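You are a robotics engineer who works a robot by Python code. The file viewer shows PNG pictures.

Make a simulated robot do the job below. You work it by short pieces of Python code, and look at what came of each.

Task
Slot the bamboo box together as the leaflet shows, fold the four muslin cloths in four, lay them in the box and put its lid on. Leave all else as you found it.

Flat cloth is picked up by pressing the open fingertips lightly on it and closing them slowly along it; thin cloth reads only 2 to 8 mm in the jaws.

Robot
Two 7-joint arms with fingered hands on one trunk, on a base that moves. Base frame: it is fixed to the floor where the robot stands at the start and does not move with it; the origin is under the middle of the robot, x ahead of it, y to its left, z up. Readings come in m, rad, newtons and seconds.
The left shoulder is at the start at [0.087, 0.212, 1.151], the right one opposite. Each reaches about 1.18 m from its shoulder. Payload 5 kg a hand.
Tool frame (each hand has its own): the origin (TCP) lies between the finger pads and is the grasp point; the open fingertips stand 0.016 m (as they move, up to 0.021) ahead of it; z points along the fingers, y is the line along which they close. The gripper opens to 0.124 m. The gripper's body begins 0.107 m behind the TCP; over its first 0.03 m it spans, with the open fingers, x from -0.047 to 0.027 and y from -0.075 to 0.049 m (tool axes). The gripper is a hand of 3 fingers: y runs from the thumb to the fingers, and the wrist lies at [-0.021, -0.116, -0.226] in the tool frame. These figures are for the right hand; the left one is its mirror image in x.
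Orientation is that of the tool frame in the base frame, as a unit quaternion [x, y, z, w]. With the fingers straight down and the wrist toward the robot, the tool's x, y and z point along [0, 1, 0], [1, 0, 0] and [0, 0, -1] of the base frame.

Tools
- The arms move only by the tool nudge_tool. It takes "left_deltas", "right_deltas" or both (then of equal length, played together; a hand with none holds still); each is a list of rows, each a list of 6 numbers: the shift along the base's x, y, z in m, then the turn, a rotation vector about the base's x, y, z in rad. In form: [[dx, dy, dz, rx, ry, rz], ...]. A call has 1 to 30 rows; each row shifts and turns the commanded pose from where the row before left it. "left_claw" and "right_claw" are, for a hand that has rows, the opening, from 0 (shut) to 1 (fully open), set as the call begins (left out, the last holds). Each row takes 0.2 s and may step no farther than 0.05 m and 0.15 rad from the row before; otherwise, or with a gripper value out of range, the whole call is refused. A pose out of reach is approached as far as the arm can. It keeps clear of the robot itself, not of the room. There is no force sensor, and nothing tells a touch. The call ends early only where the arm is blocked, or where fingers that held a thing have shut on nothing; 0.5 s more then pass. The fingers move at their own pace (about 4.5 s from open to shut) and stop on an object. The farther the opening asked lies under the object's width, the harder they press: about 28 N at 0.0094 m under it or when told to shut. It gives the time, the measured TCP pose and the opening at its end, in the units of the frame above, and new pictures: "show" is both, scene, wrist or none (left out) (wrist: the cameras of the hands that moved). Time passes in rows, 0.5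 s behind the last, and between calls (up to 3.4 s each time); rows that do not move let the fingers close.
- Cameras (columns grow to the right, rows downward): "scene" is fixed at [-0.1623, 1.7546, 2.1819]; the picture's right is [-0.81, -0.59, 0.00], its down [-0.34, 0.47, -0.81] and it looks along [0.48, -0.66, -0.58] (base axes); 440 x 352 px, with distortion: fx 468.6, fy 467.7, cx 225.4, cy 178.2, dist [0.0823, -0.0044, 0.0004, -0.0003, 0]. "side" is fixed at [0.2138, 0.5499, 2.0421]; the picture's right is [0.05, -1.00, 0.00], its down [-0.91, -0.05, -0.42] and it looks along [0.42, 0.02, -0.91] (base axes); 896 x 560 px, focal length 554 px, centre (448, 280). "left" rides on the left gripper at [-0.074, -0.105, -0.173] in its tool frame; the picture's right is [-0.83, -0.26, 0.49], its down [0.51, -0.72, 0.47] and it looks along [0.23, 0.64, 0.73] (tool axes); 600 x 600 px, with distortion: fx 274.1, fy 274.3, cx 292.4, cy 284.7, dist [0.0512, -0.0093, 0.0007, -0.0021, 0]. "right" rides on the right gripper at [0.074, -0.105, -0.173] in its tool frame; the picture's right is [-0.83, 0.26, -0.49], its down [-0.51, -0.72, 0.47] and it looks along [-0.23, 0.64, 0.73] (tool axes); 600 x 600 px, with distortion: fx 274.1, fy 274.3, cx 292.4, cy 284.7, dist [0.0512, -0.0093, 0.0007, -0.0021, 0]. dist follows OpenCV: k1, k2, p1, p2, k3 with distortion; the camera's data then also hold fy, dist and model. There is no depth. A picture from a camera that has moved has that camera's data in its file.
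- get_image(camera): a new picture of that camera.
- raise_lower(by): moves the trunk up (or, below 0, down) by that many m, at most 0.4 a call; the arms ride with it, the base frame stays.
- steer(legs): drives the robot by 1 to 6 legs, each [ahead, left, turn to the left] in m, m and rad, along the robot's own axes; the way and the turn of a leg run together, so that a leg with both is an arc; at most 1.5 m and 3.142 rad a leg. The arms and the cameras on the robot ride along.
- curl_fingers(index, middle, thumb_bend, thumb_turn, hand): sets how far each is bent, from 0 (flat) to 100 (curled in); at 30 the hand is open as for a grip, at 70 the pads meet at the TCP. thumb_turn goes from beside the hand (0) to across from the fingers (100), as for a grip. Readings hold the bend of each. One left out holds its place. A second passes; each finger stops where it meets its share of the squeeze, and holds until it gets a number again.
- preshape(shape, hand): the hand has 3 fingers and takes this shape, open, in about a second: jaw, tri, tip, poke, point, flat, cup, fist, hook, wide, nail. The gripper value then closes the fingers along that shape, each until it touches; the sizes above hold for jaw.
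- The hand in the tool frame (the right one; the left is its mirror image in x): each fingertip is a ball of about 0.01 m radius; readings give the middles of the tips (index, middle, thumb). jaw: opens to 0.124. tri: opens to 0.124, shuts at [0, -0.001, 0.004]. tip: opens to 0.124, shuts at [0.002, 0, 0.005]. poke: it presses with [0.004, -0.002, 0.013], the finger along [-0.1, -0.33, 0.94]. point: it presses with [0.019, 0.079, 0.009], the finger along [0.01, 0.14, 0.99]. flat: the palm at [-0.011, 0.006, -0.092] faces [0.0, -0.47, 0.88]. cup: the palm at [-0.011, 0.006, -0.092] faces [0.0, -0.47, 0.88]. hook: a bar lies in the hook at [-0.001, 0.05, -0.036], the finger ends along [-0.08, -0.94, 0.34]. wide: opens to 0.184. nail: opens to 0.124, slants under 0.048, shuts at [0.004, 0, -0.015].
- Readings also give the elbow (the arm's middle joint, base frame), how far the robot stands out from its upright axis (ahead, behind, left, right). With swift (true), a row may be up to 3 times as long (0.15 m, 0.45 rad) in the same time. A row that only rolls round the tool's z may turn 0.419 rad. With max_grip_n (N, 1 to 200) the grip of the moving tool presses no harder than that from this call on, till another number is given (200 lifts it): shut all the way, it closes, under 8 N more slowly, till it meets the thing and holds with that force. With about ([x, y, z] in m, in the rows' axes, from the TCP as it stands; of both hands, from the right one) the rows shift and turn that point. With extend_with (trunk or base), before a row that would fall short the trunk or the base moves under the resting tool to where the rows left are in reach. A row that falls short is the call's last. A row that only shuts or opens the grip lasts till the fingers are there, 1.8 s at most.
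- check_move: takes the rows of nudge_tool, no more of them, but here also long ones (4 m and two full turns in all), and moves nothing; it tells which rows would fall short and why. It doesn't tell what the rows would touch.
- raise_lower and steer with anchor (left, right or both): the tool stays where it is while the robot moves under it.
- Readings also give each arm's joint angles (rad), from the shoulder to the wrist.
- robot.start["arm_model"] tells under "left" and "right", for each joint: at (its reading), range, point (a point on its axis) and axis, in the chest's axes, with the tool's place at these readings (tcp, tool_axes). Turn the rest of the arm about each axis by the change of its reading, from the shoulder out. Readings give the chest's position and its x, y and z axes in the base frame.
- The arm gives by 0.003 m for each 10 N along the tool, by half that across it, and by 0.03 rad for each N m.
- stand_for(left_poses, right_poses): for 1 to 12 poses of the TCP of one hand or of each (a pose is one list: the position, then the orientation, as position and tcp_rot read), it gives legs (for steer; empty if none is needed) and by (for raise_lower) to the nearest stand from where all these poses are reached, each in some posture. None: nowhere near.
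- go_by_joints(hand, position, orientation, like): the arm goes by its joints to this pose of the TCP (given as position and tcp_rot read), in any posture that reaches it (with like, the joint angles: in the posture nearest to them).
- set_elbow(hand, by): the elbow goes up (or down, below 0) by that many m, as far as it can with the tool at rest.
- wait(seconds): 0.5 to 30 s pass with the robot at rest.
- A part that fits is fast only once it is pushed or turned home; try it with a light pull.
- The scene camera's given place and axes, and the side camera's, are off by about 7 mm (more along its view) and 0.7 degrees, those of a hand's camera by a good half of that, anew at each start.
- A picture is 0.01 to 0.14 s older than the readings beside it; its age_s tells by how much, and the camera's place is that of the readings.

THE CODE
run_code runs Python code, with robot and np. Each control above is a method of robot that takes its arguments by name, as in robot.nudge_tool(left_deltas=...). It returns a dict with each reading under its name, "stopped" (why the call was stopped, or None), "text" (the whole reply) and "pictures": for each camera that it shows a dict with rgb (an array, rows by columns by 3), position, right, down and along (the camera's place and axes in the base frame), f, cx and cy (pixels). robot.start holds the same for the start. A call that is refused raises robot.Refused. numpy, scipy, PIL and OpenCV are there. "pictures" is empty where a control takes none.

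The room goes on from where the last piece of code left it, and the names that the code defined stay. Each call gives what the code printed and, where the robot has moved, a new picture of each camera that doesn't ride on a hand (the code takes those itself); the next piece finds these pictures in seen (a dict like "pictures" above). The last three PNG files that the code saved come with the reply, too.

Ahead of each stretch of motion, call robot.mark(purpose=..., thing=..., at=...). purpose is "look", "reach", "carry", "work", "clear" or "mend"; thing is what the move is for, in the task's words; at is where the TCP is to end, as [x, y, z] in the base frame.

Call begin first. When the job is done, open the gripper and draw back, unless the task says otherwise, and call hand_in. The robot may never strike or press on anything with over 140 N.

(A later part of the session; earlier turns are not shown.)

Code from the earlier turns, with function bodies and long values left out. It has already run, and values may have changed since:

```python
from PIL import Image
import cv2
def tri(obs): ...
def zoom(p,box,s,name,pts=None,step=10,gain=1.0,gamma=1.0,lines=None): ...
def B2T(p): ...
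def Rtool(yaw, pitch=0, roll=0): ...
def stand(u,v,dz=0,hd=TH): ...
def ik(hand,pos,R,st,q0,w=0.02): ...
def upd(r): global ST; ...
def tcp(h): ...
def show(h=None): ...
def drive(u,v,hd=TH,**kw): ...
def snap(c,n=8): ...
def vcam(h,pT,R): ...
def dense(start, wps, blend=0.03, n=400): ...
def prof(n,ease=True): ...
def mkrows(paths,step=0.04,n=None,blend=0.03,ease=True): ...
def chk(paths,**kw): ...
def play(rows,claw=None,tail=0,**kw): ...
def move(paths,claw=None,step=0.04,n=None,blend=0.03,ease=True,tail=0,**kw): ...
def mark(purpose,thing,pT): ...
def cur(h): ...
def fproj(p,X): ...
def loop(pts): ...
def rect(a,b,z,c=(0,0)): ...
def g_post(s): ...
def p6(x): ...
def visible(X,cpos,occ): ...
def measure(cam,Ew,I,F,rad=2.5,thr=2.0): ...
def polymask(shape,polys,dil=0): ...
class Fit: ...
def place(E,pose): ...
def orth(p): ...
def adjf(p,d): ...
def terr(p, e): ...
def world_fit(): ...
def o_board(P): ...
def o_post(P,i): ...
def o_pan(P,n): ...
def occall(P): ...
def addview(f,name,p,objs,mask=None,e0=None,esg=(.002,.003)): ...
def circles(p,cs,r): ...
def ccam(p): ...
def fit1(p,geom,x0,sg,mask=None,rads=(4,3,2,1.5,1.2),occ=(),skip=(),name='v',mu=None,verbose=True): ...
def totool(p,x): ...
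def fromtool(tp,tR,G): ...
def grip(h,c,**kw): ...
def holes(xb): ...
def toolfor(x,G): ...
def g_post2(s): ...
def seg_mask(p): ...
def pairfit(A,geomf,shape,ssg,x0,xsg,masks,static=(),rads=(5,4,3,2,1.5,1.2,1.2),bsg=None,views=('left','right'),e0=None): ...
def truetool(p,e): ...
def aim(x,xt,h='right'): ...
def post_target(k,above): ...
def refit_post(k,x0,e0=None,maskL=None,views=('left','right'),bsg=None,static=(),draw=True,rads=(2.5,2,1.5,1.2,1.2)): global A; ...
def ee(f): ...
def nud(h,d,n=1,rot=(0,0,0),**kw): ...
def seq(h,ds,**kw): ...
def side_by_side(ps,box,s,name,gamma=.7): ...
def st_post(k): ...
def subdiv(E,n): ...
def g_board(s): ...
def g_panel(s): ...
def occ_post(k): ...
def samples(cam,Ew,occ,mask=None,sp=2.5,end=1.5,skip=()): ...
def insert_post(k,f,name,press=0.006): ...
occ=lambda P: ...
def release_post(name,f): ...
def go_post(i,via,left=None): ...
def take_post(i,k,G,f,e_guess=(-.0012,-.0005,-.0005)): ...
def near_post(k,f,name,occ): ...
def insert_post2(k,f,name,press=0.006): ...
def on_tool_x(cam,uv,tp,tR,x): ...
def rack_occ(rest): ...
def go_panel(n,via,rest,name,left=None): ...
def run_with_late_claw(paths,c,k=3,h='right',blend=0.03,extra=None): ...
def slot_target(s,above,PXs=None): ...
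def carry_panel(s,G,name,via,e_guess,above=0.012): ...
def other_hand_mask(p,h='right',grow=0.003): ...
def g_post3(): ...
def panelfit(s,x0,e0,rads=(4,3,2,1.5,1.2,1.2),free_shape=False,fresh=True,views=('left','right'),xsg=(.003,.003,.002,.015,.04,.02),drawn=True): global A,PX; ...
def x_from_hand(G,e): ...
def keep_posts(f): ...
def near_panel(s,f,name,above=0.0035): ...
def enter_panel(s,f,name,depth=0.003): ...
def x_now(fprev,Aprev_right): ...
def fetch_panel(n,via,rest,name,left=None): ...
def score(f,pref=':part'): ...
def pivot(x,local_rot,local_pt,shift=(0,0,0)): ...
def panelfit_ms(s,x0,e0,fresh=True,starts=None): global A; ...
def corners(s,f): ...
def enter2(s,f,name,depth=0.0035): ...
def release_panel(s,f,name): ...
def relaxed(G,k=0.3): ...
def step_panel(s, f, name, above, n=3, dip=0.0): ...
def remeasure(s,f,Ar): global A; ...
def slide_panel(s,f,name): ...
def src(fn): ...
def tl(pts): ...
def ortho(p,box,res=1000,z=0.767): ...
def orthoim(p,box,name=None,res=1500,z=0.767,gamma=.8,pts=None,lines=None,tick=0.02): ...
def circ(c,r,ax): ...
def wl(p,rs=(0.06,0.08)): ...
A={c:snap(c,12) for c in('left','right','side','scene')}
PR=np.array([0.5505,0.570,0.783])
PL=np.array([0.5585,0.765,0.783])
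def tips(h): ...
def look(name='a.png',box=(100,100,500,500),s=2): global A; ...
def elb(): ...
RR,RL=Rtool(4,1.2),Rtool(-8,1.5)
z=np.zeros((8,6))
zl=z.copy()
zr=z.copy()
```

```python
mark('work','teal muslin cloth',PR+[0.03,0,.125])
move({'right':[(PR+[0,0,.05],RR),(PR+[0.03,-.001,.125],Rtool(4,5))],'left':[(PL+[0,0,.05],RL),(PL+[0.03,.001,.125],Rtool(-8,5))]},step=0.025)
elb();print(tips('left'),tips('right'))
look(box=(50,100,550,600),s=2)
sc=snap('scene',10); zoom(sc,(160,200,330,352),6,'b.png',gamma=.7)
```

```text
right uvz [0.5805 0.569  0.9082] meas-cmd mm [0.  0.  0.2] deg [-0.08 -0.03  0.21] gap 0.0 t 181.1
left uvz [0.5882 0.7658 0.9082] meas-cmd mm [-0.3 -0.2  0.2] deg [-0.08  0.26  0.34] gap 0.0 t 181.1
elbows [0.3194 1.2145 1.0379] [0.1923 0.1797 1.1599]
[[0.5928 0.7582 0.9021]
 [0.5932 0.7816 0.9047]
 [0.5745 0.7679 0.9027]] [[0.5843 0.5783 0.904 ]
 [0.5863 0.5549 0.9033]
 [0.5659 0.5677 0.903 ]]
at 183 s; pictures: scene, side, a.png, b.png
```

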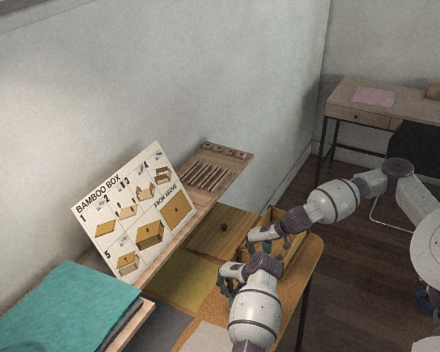

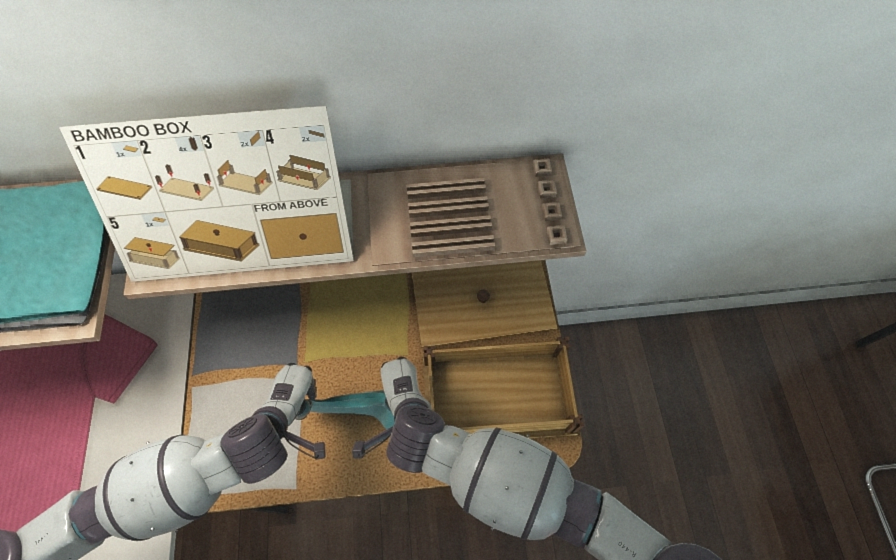

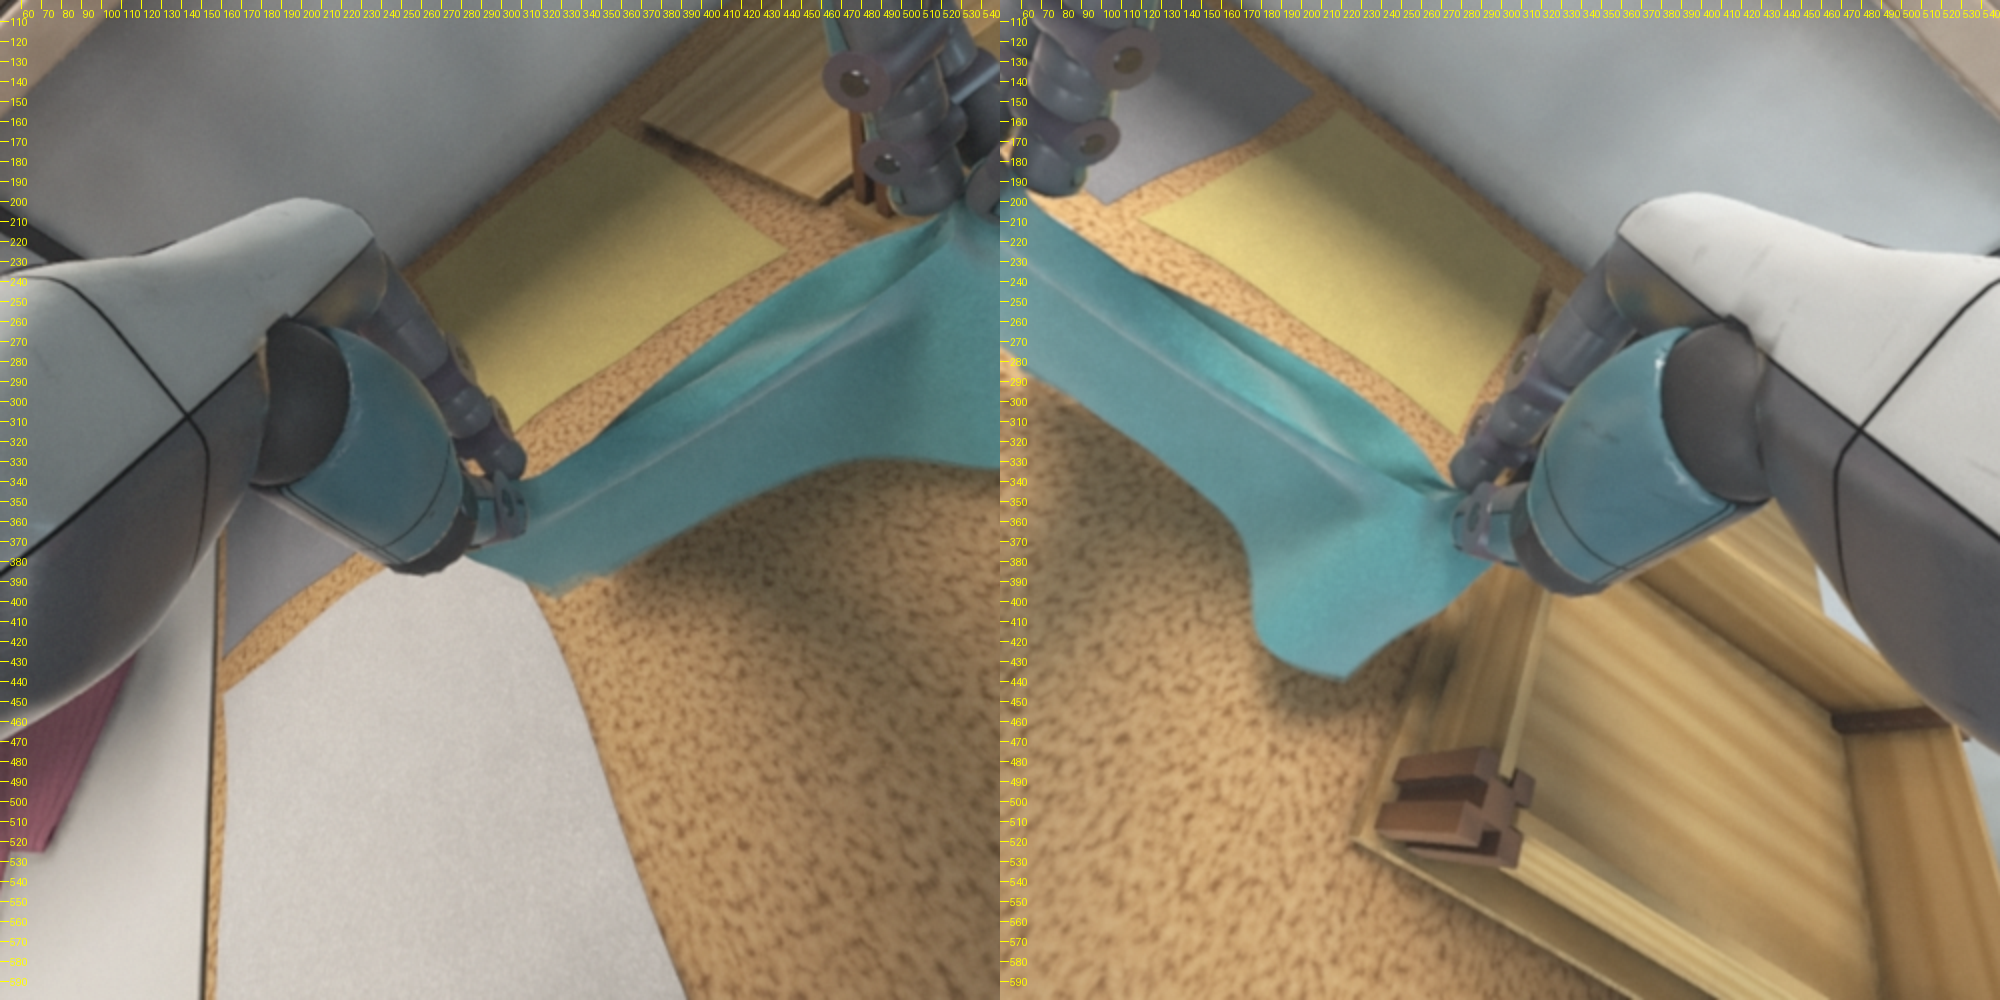

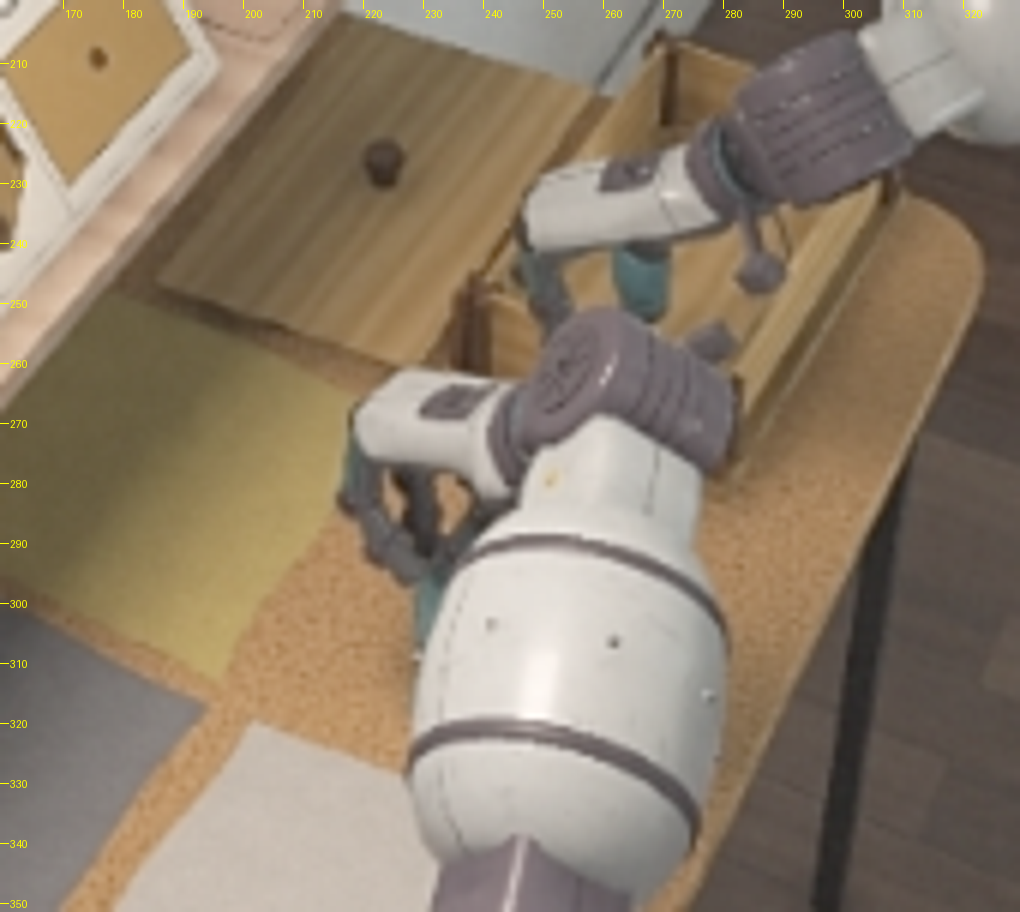

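```python
A['side']=snap('side',10)
zoom(A['left'],(250,150,600,450),3,'a.png',gamma=.8,step=20); zoom(A['right'],(0,150,350,470),3,'b.png',gamma=.8,step=20)
zoom(A['side'],(280,360,440,460),7,'c.png',gamma=.8)
```

```text
at 183 s; pictures: a.png, b.png, c.png
```

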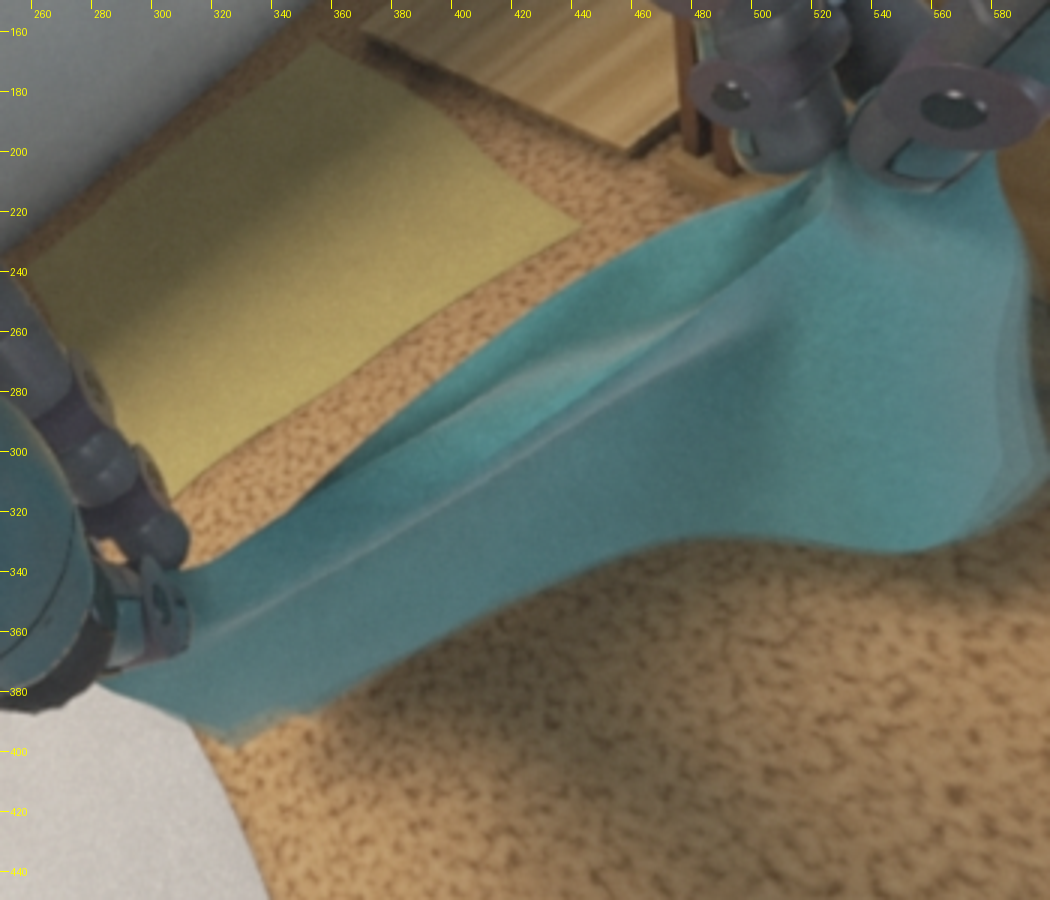

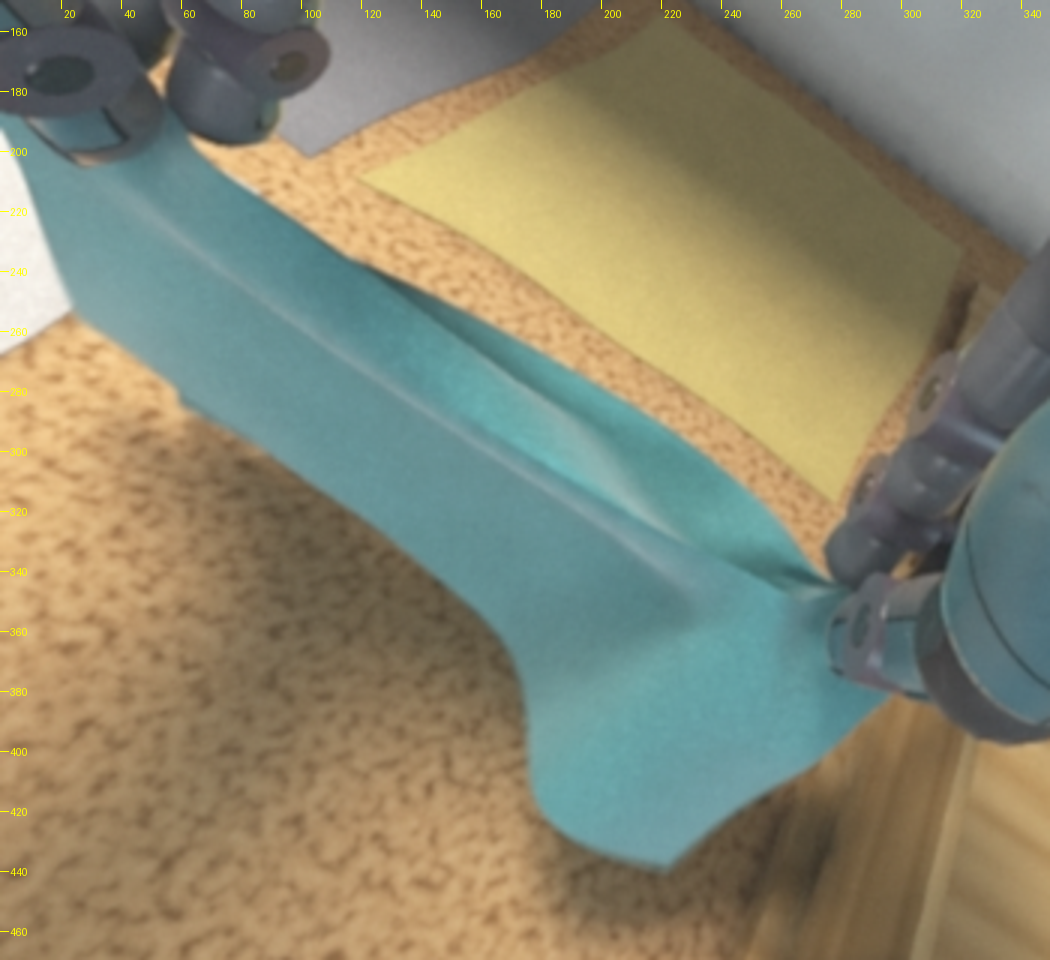

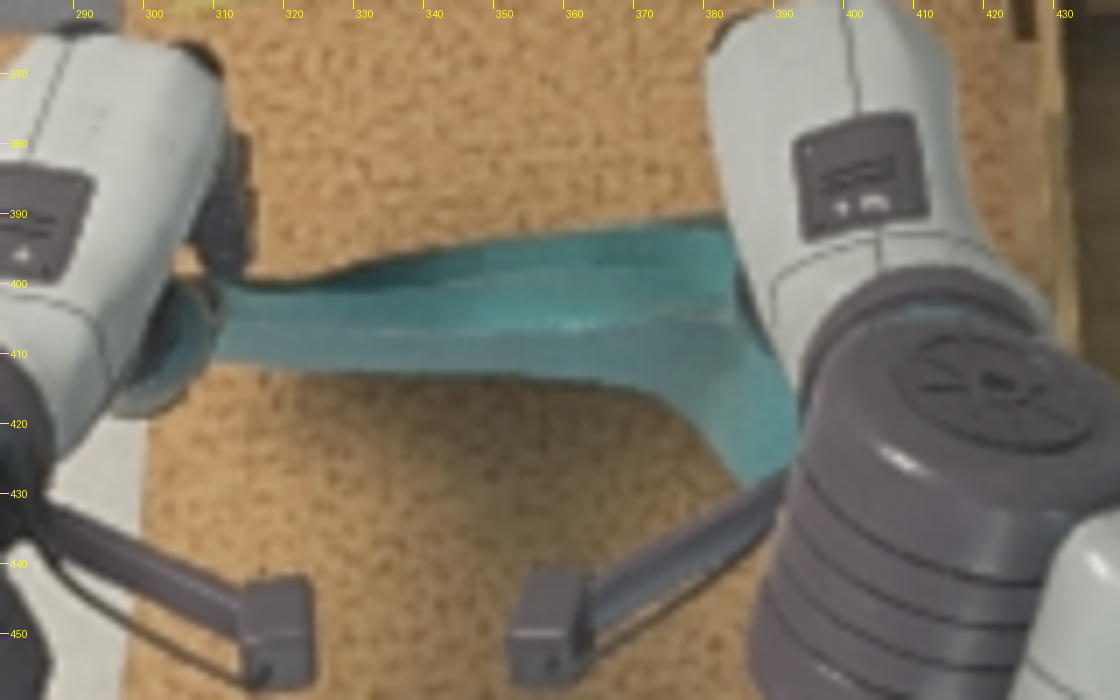

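```python
cl,cr=ccam(A['left']),ccam(A['right'])
for a,b in[((599,308),(222,438)),((327,398),(60,284))]:
    X,e=tri([(cl,a),(cr,b)]); print(B2T(X),e)
```

```text
[0.5272 0.5662 0.8035] [array([-1.6, -1.4]), array([-0.9,  1.5])]
[0.6845 0.8569 0.5635] [array([0.6, 1. ]), array([ 1., -1.])]
at 183 s; pictures: none, as the robot has not moved
```

```python
def both(pts,vR,vL,du=0.0,yaws=(4,-8)):
    # pts: (u,z,pitch); du: left minus right in u
    return {'right':[((u-du/2,vR,z),Rtool(yaws[0],p)) for u,z,p in pts],'left':[((u+du/2,vL,z),Rtool(yaws[1],p)) for u,z,p in pts]}
P=both([(0.635,0.902,5),(0.615,0.870,6),(0.53,0.815,11),(0.47,0.792,15),(0.445,0.787,15)],0.569,0.766,0.003)
chk(P,step=0.022,blend=0.02)
mark('work','teal muslin cloth',(0.445,0.569,0.787))
move(P,step=0.022,blend=0.02); elb()
look(box=(0,50,600,500),s=1.5 and 2)
```

```text
15 rows; every row is in reach
left fingertips at the last pose, as now bent (base frame): [[0.325, 0.82, 0.783], [0.321, 0.844, 0.785], [0.306, 0.828, 0.78]]
right fingertips at the last pose, as now bent (base frame): [[0.35, 0.643, 0.783], [0.355, 0.619, 0.783], [0.334, 0.63, 0.779]]
right uvz [0.4431 0.5695 0.7874] meas-cmd mm [-0.4  0.5  0.4] deg [ 0.18  0.18 -0.32] gap 0.0 t 186.2
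left uvz [0.4469 0.7658 0.7875] meas-cmd mm [ 0.4 -0.2  0.5] deg [-0.34 -0.07  0.23] gap 0.0 t 186.2
elbows [0.2627 1.246  0.9491] [0.1218 0.1403 1.0901]
at 186 s; pictures: scene, side
```

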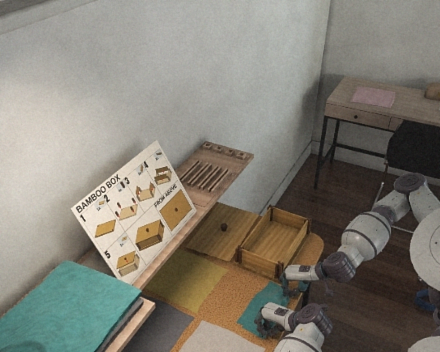

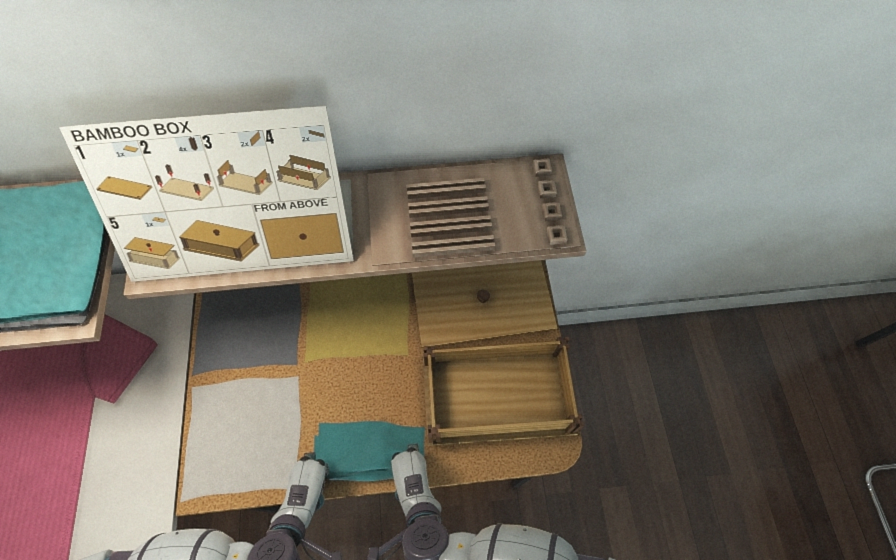

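```python
look(box=(0,50,600,500),s=1)
A['side']=snap('side',10)
zoom(A['left'],(200,100,600,450),3,'a.png',gamma=.8,step=20); zoom(A['right'],(0,100,400,450),3,'b.png',gamma=.8,step=20)
orthoim(A['side'],(0.38,0.62,0.50,0.84),'c.png',res=3000)
```

```text
at 186 s; pictures: a.png, b.png, c.png
```

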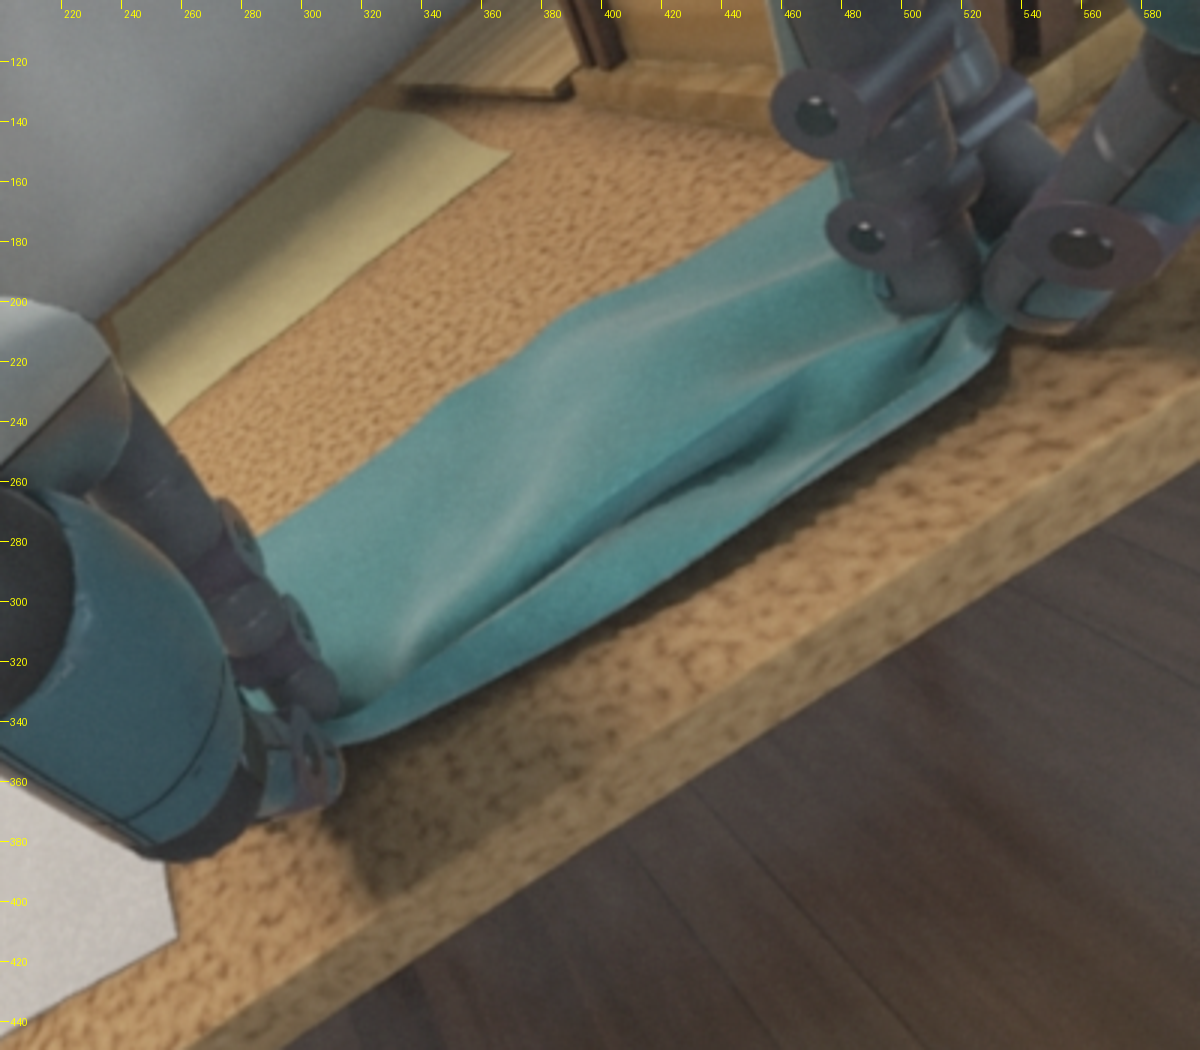

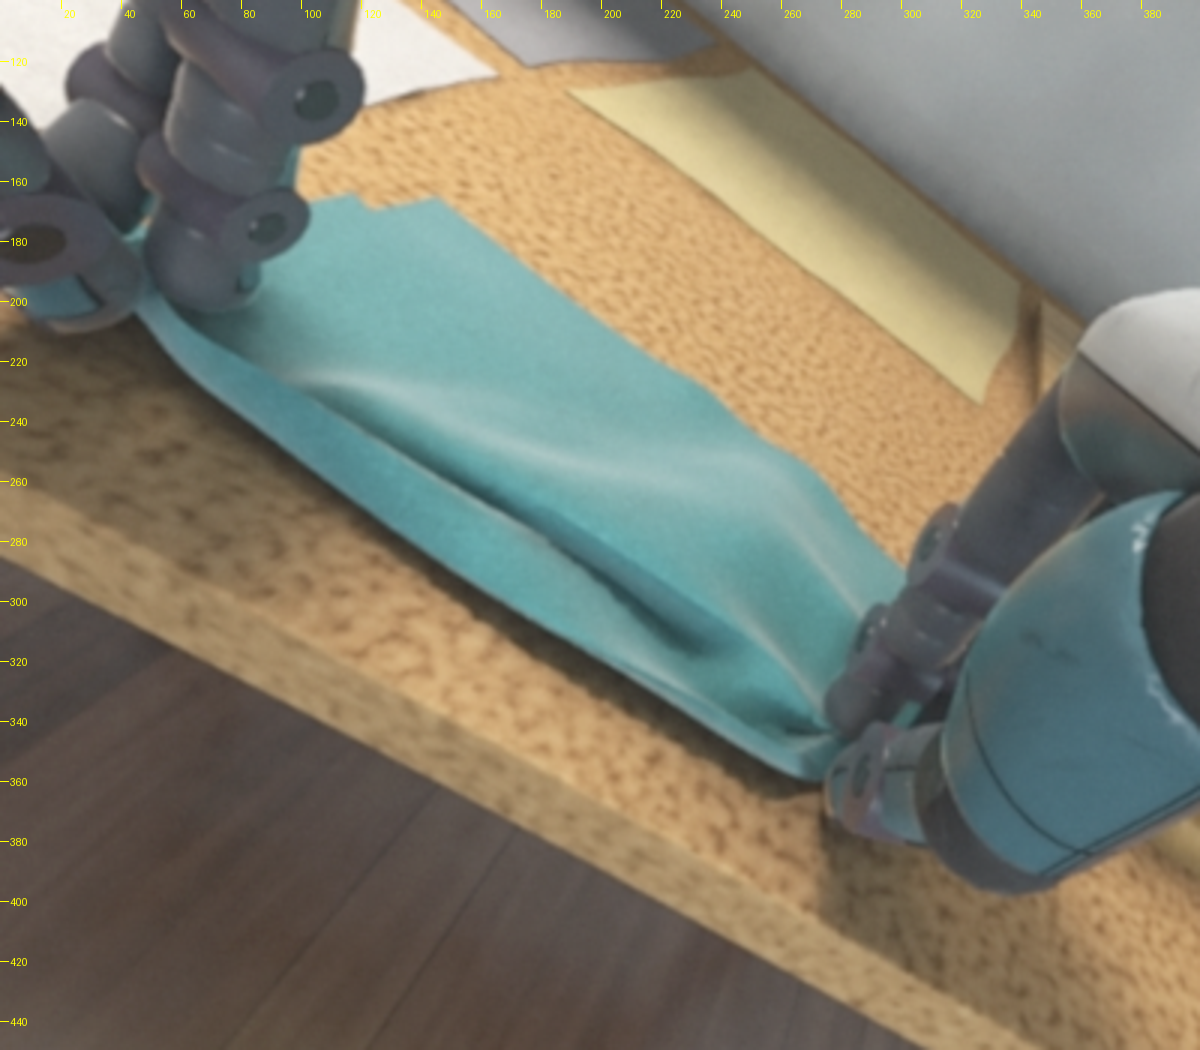

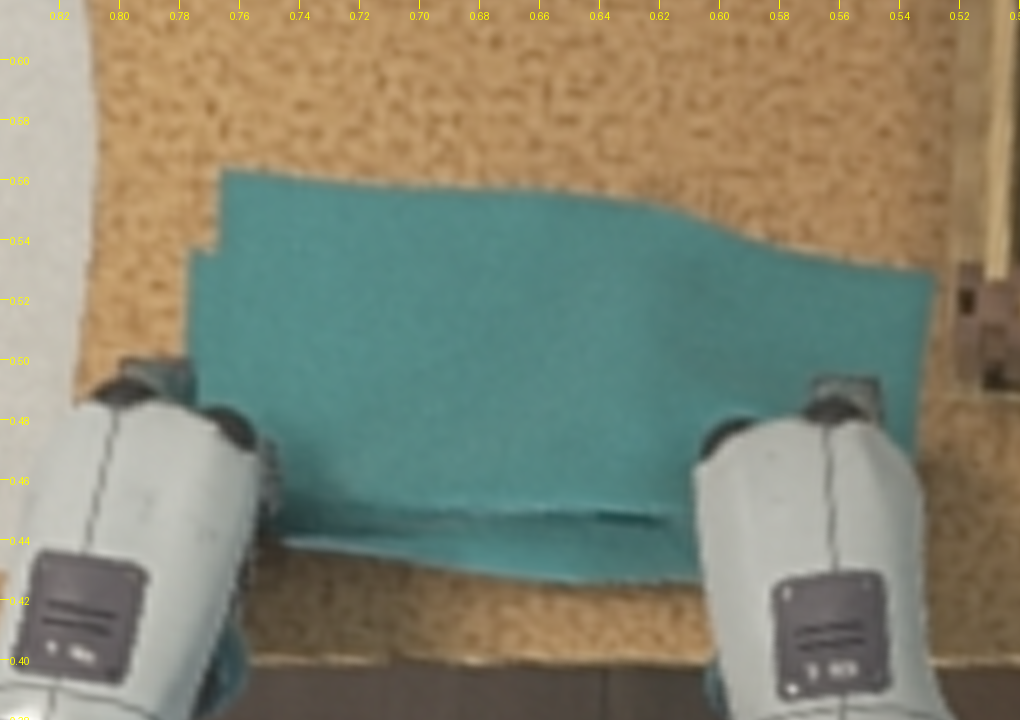

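```python
mark('clear','teal muslin cloth',(0.445,0.569,0.80))
z=np.zeros((5,6)); z[1:5,2]=[.001,.002,.002,.002]
play({'right':z,'left':z},claw={'left':0.035/.124,'right':0.035/.124})
A={c:snap(c,6) for c in('left','right','side')}
zoom(A['left'],(200,100,600,450),3,'a.png',gamma=.8,step=20); zoom(A['right'],(0,100,400,450),3,'b.png',gamma=.8,step=20)
orthoim(A['side'],(0.38,0.62,0.50,0.84),'c.png',res=3000)
```

```text
right uvz [0.4435 0.5686 0.794 ] meas-cmd mm [ 0.  -0.4  0. ] deg [ 0.1   0.28 -0.25] gap 0.0347 t 188.3
left uvz [0.4469 0.7658 0.7939] meas-cmd mm [ 0.4 -0.2 -0.1] deg [-0.34 -0.07  0.23] gap 0.0337 t 188.3
at 188 s; pictures: scene, side, a.png, b.png, c.png
```

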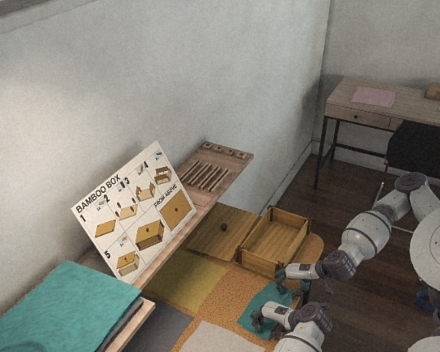

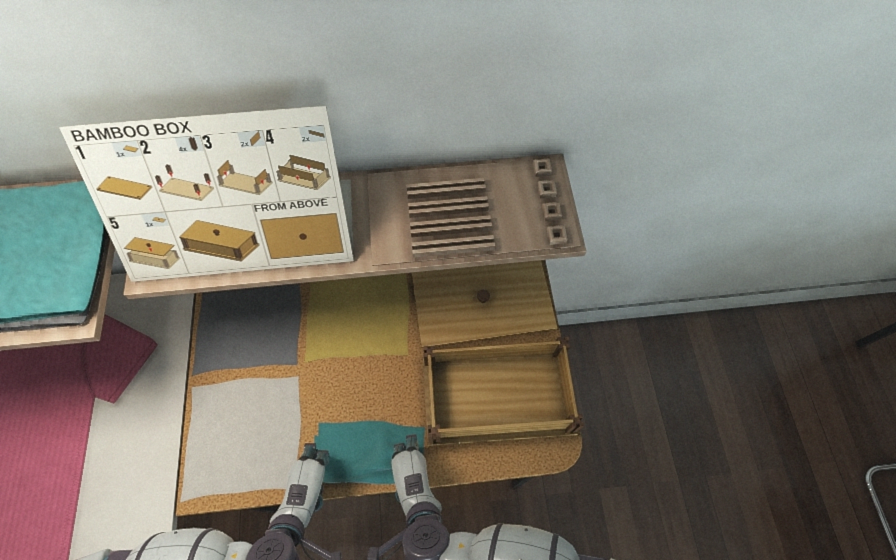

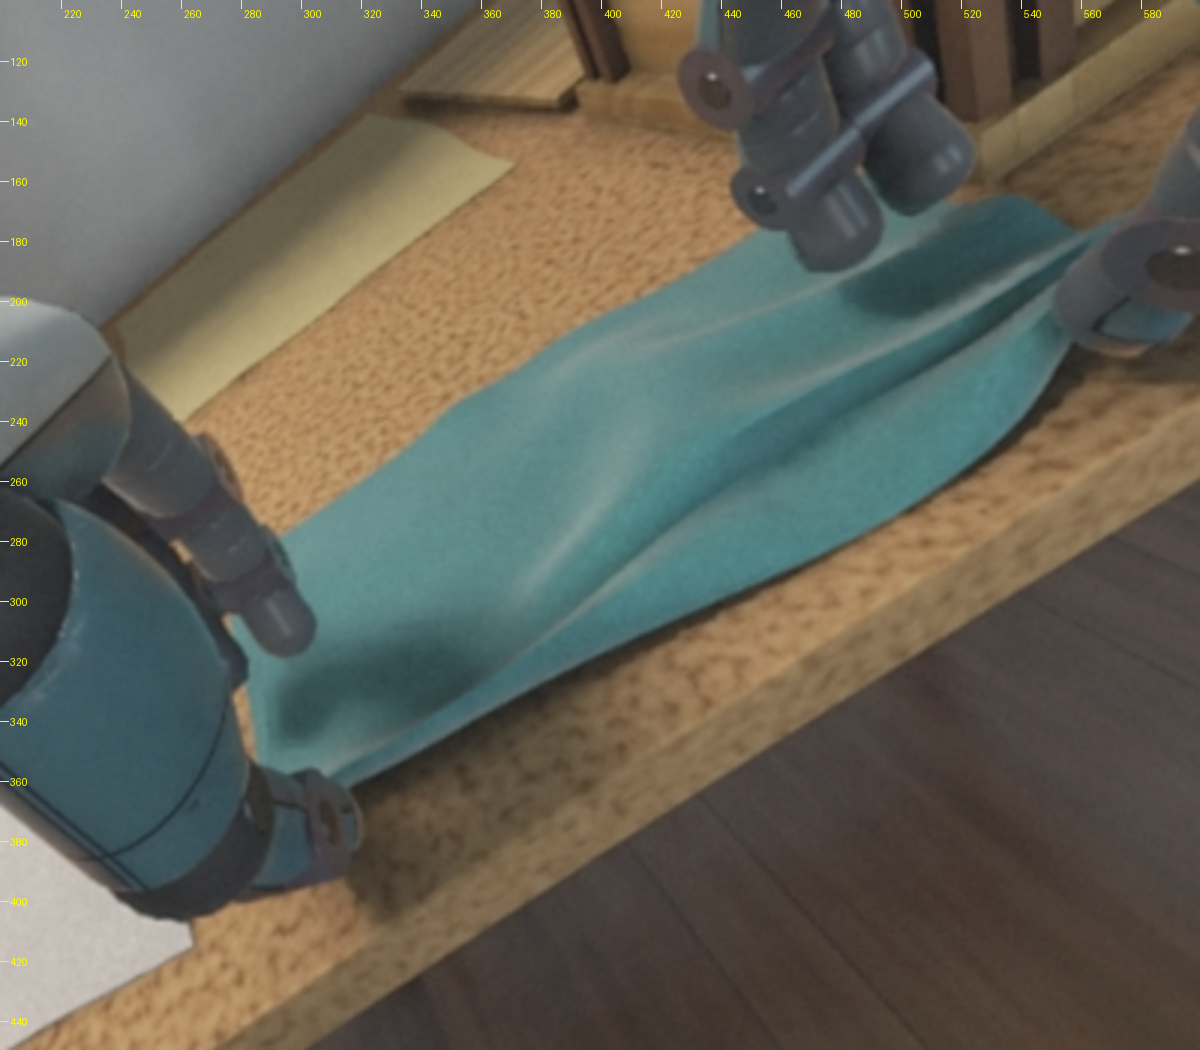

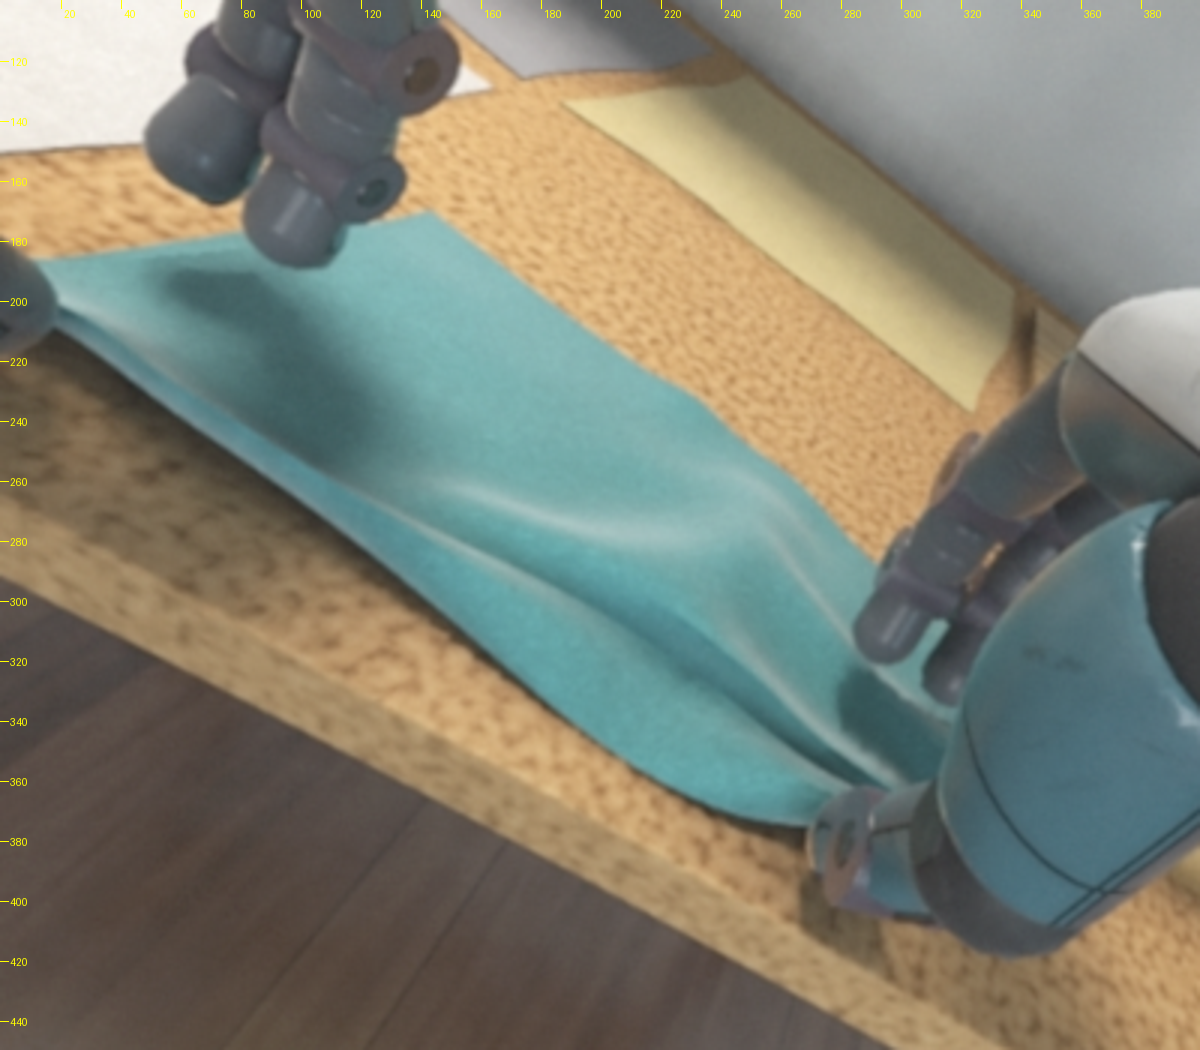

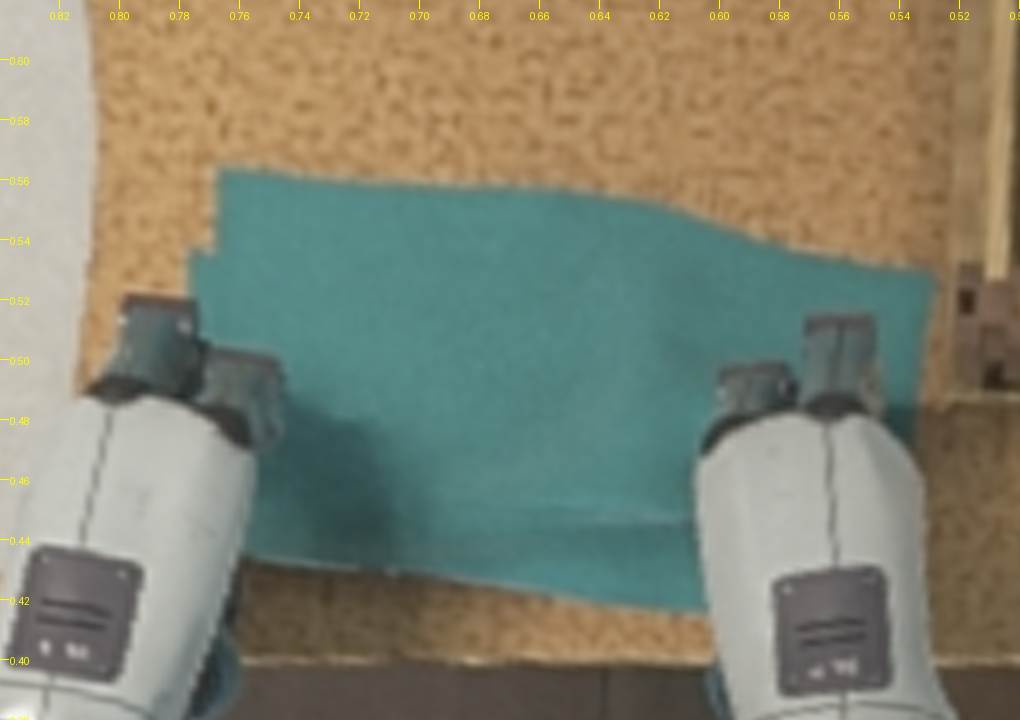

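```python
pr,Rr=cur('right'); pl_,Rl=cur('left')
P={'right':[(pr+[-.012,0,.012],Rr),(pr+[-.01,0.01,.05],Rtool(12,10)),((0.475,0.64,0.86),Rtool(60,3)),((0.487,0.652,0.835),Rtool(83))],
   'left':[(pl_+[-.012,0,.012],Rl),(pl_+[-.01,0.02,.05],Rtool(-12,10)),((0.47,0.86,0.87),Rtool(-25,5,-8))]}
chk(P,step=0.035,blend=0.02)
mark('reach','teal muslin cloth',(0.487,0.652,0.835))
move(P,step=0.035,blend=0.02); elb()
A={c:snap(c,6) for c in('left','right','side')}
side_by_side([A['left'],A['right']],(0,0,600,600),1,'a.png')
ims=[orthoim(A[c],(0.38,0.62,0.50,0.84),res=2000) for c in('left','right','side')]
def grid(ims,name,nc=2):
    w,h=ims[0].size; o=Image.new('RGB',(nc*w,-(-len(ims)//nc)*h))
    for i,m in enumerate(ims): o.paste(m,((i%nc)*w,(i//nc)*h))
    o.save(name)
grid(ims,'b.png')
```

```text
16 rows; every row is in reach
left fingertips at the last pose, as now bent (base frame): [[0.351, 0.91, 0.87], [0.357, 0.933, 0.868], [0.299, 0.932, 0.863]]
right fingertips at the last pose, as now bent (base frame): [[0.367, 0.749, 0.83], [0.39, 0.749, 0.83], [0.378, 0.693, 0.831]]
right uvz [0.4867 0.652  0.8356] meas-cmd mm [-0.3 -0.   0.6] deg [ 0.19 -0.26  0.09] gap 0.0347 t 192.1
left uvz [0.4696 0.8604 0.8708] meas-cmd mm [-0.4  0.4  0.8] deg [ 0.06 -0.12  0.05] gap 0.0337 t 192.1
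elbows [0.1871 1.3667 1.0398] [0.2174 0.1987 1.1509]
at 192 s; pictures: scene, side, a.png, b.png
```

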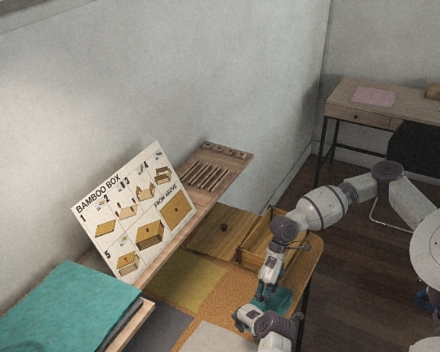

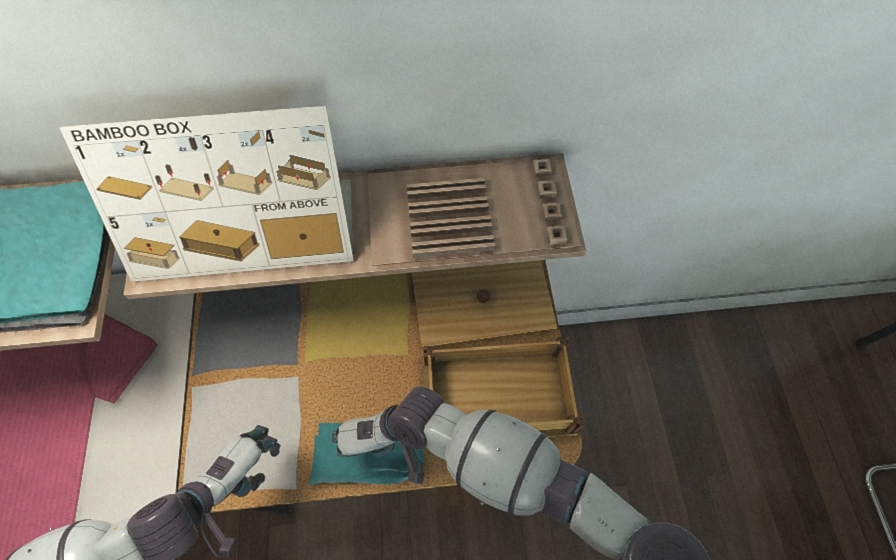

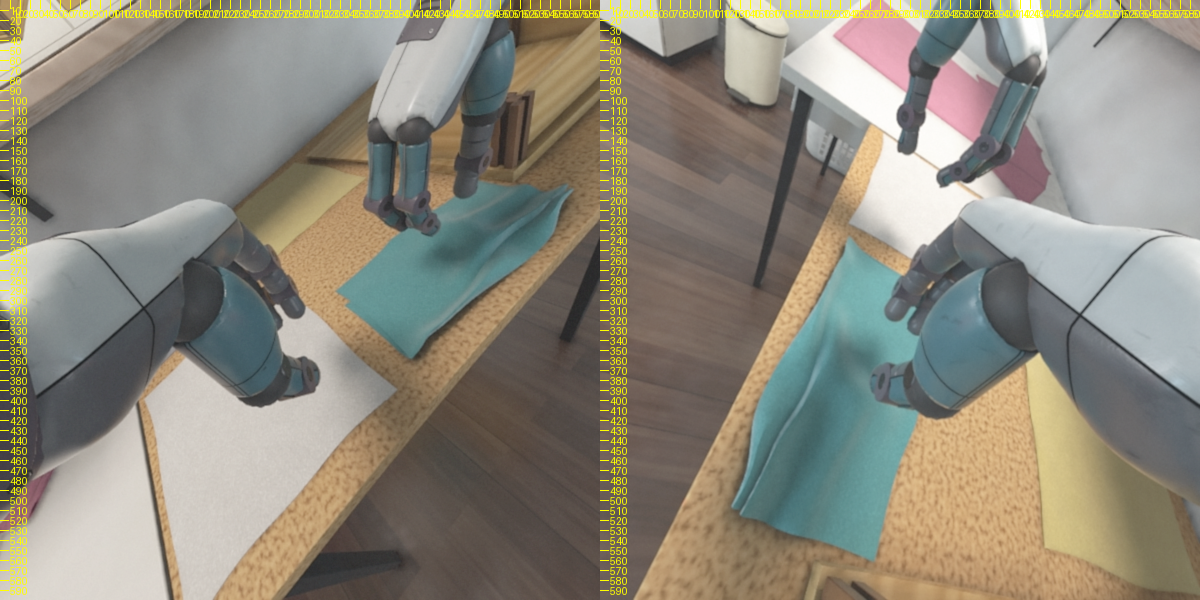

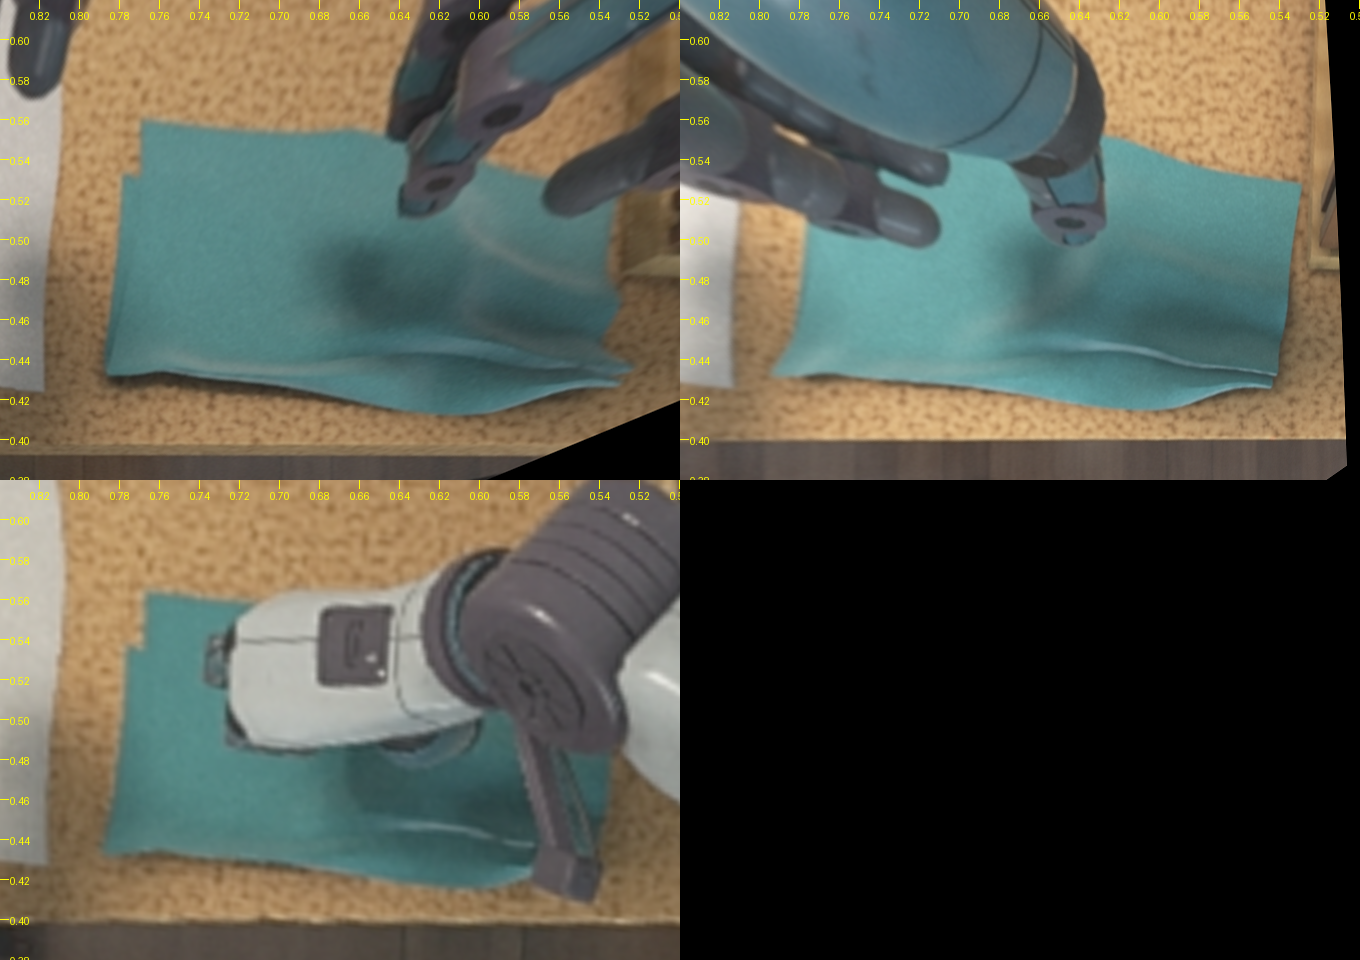

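```python
A={c:snap(c,16) for c in('left','right')}
def stretch(p,box,s,name,**kw):
    q=dict(p); x0,y0,x1,y1=box; a=p['rgb'].astype(np.float32); sub=a[y0:y1,x0:x1]
    g=cv2.GaussianBlur(a,(0,0),6); q['rgb']=np.clip(g+(a-g)*3,0,255); return zoom(q,box,s,name,**kw)
stretch(A['right'],(110,330,330,580),4,'a.png',step=20); stretch(A['left'],(400,160,600,300),6,'b.png',step=20)
```

```text
at 192 s; pictures: a.png, b.png
```

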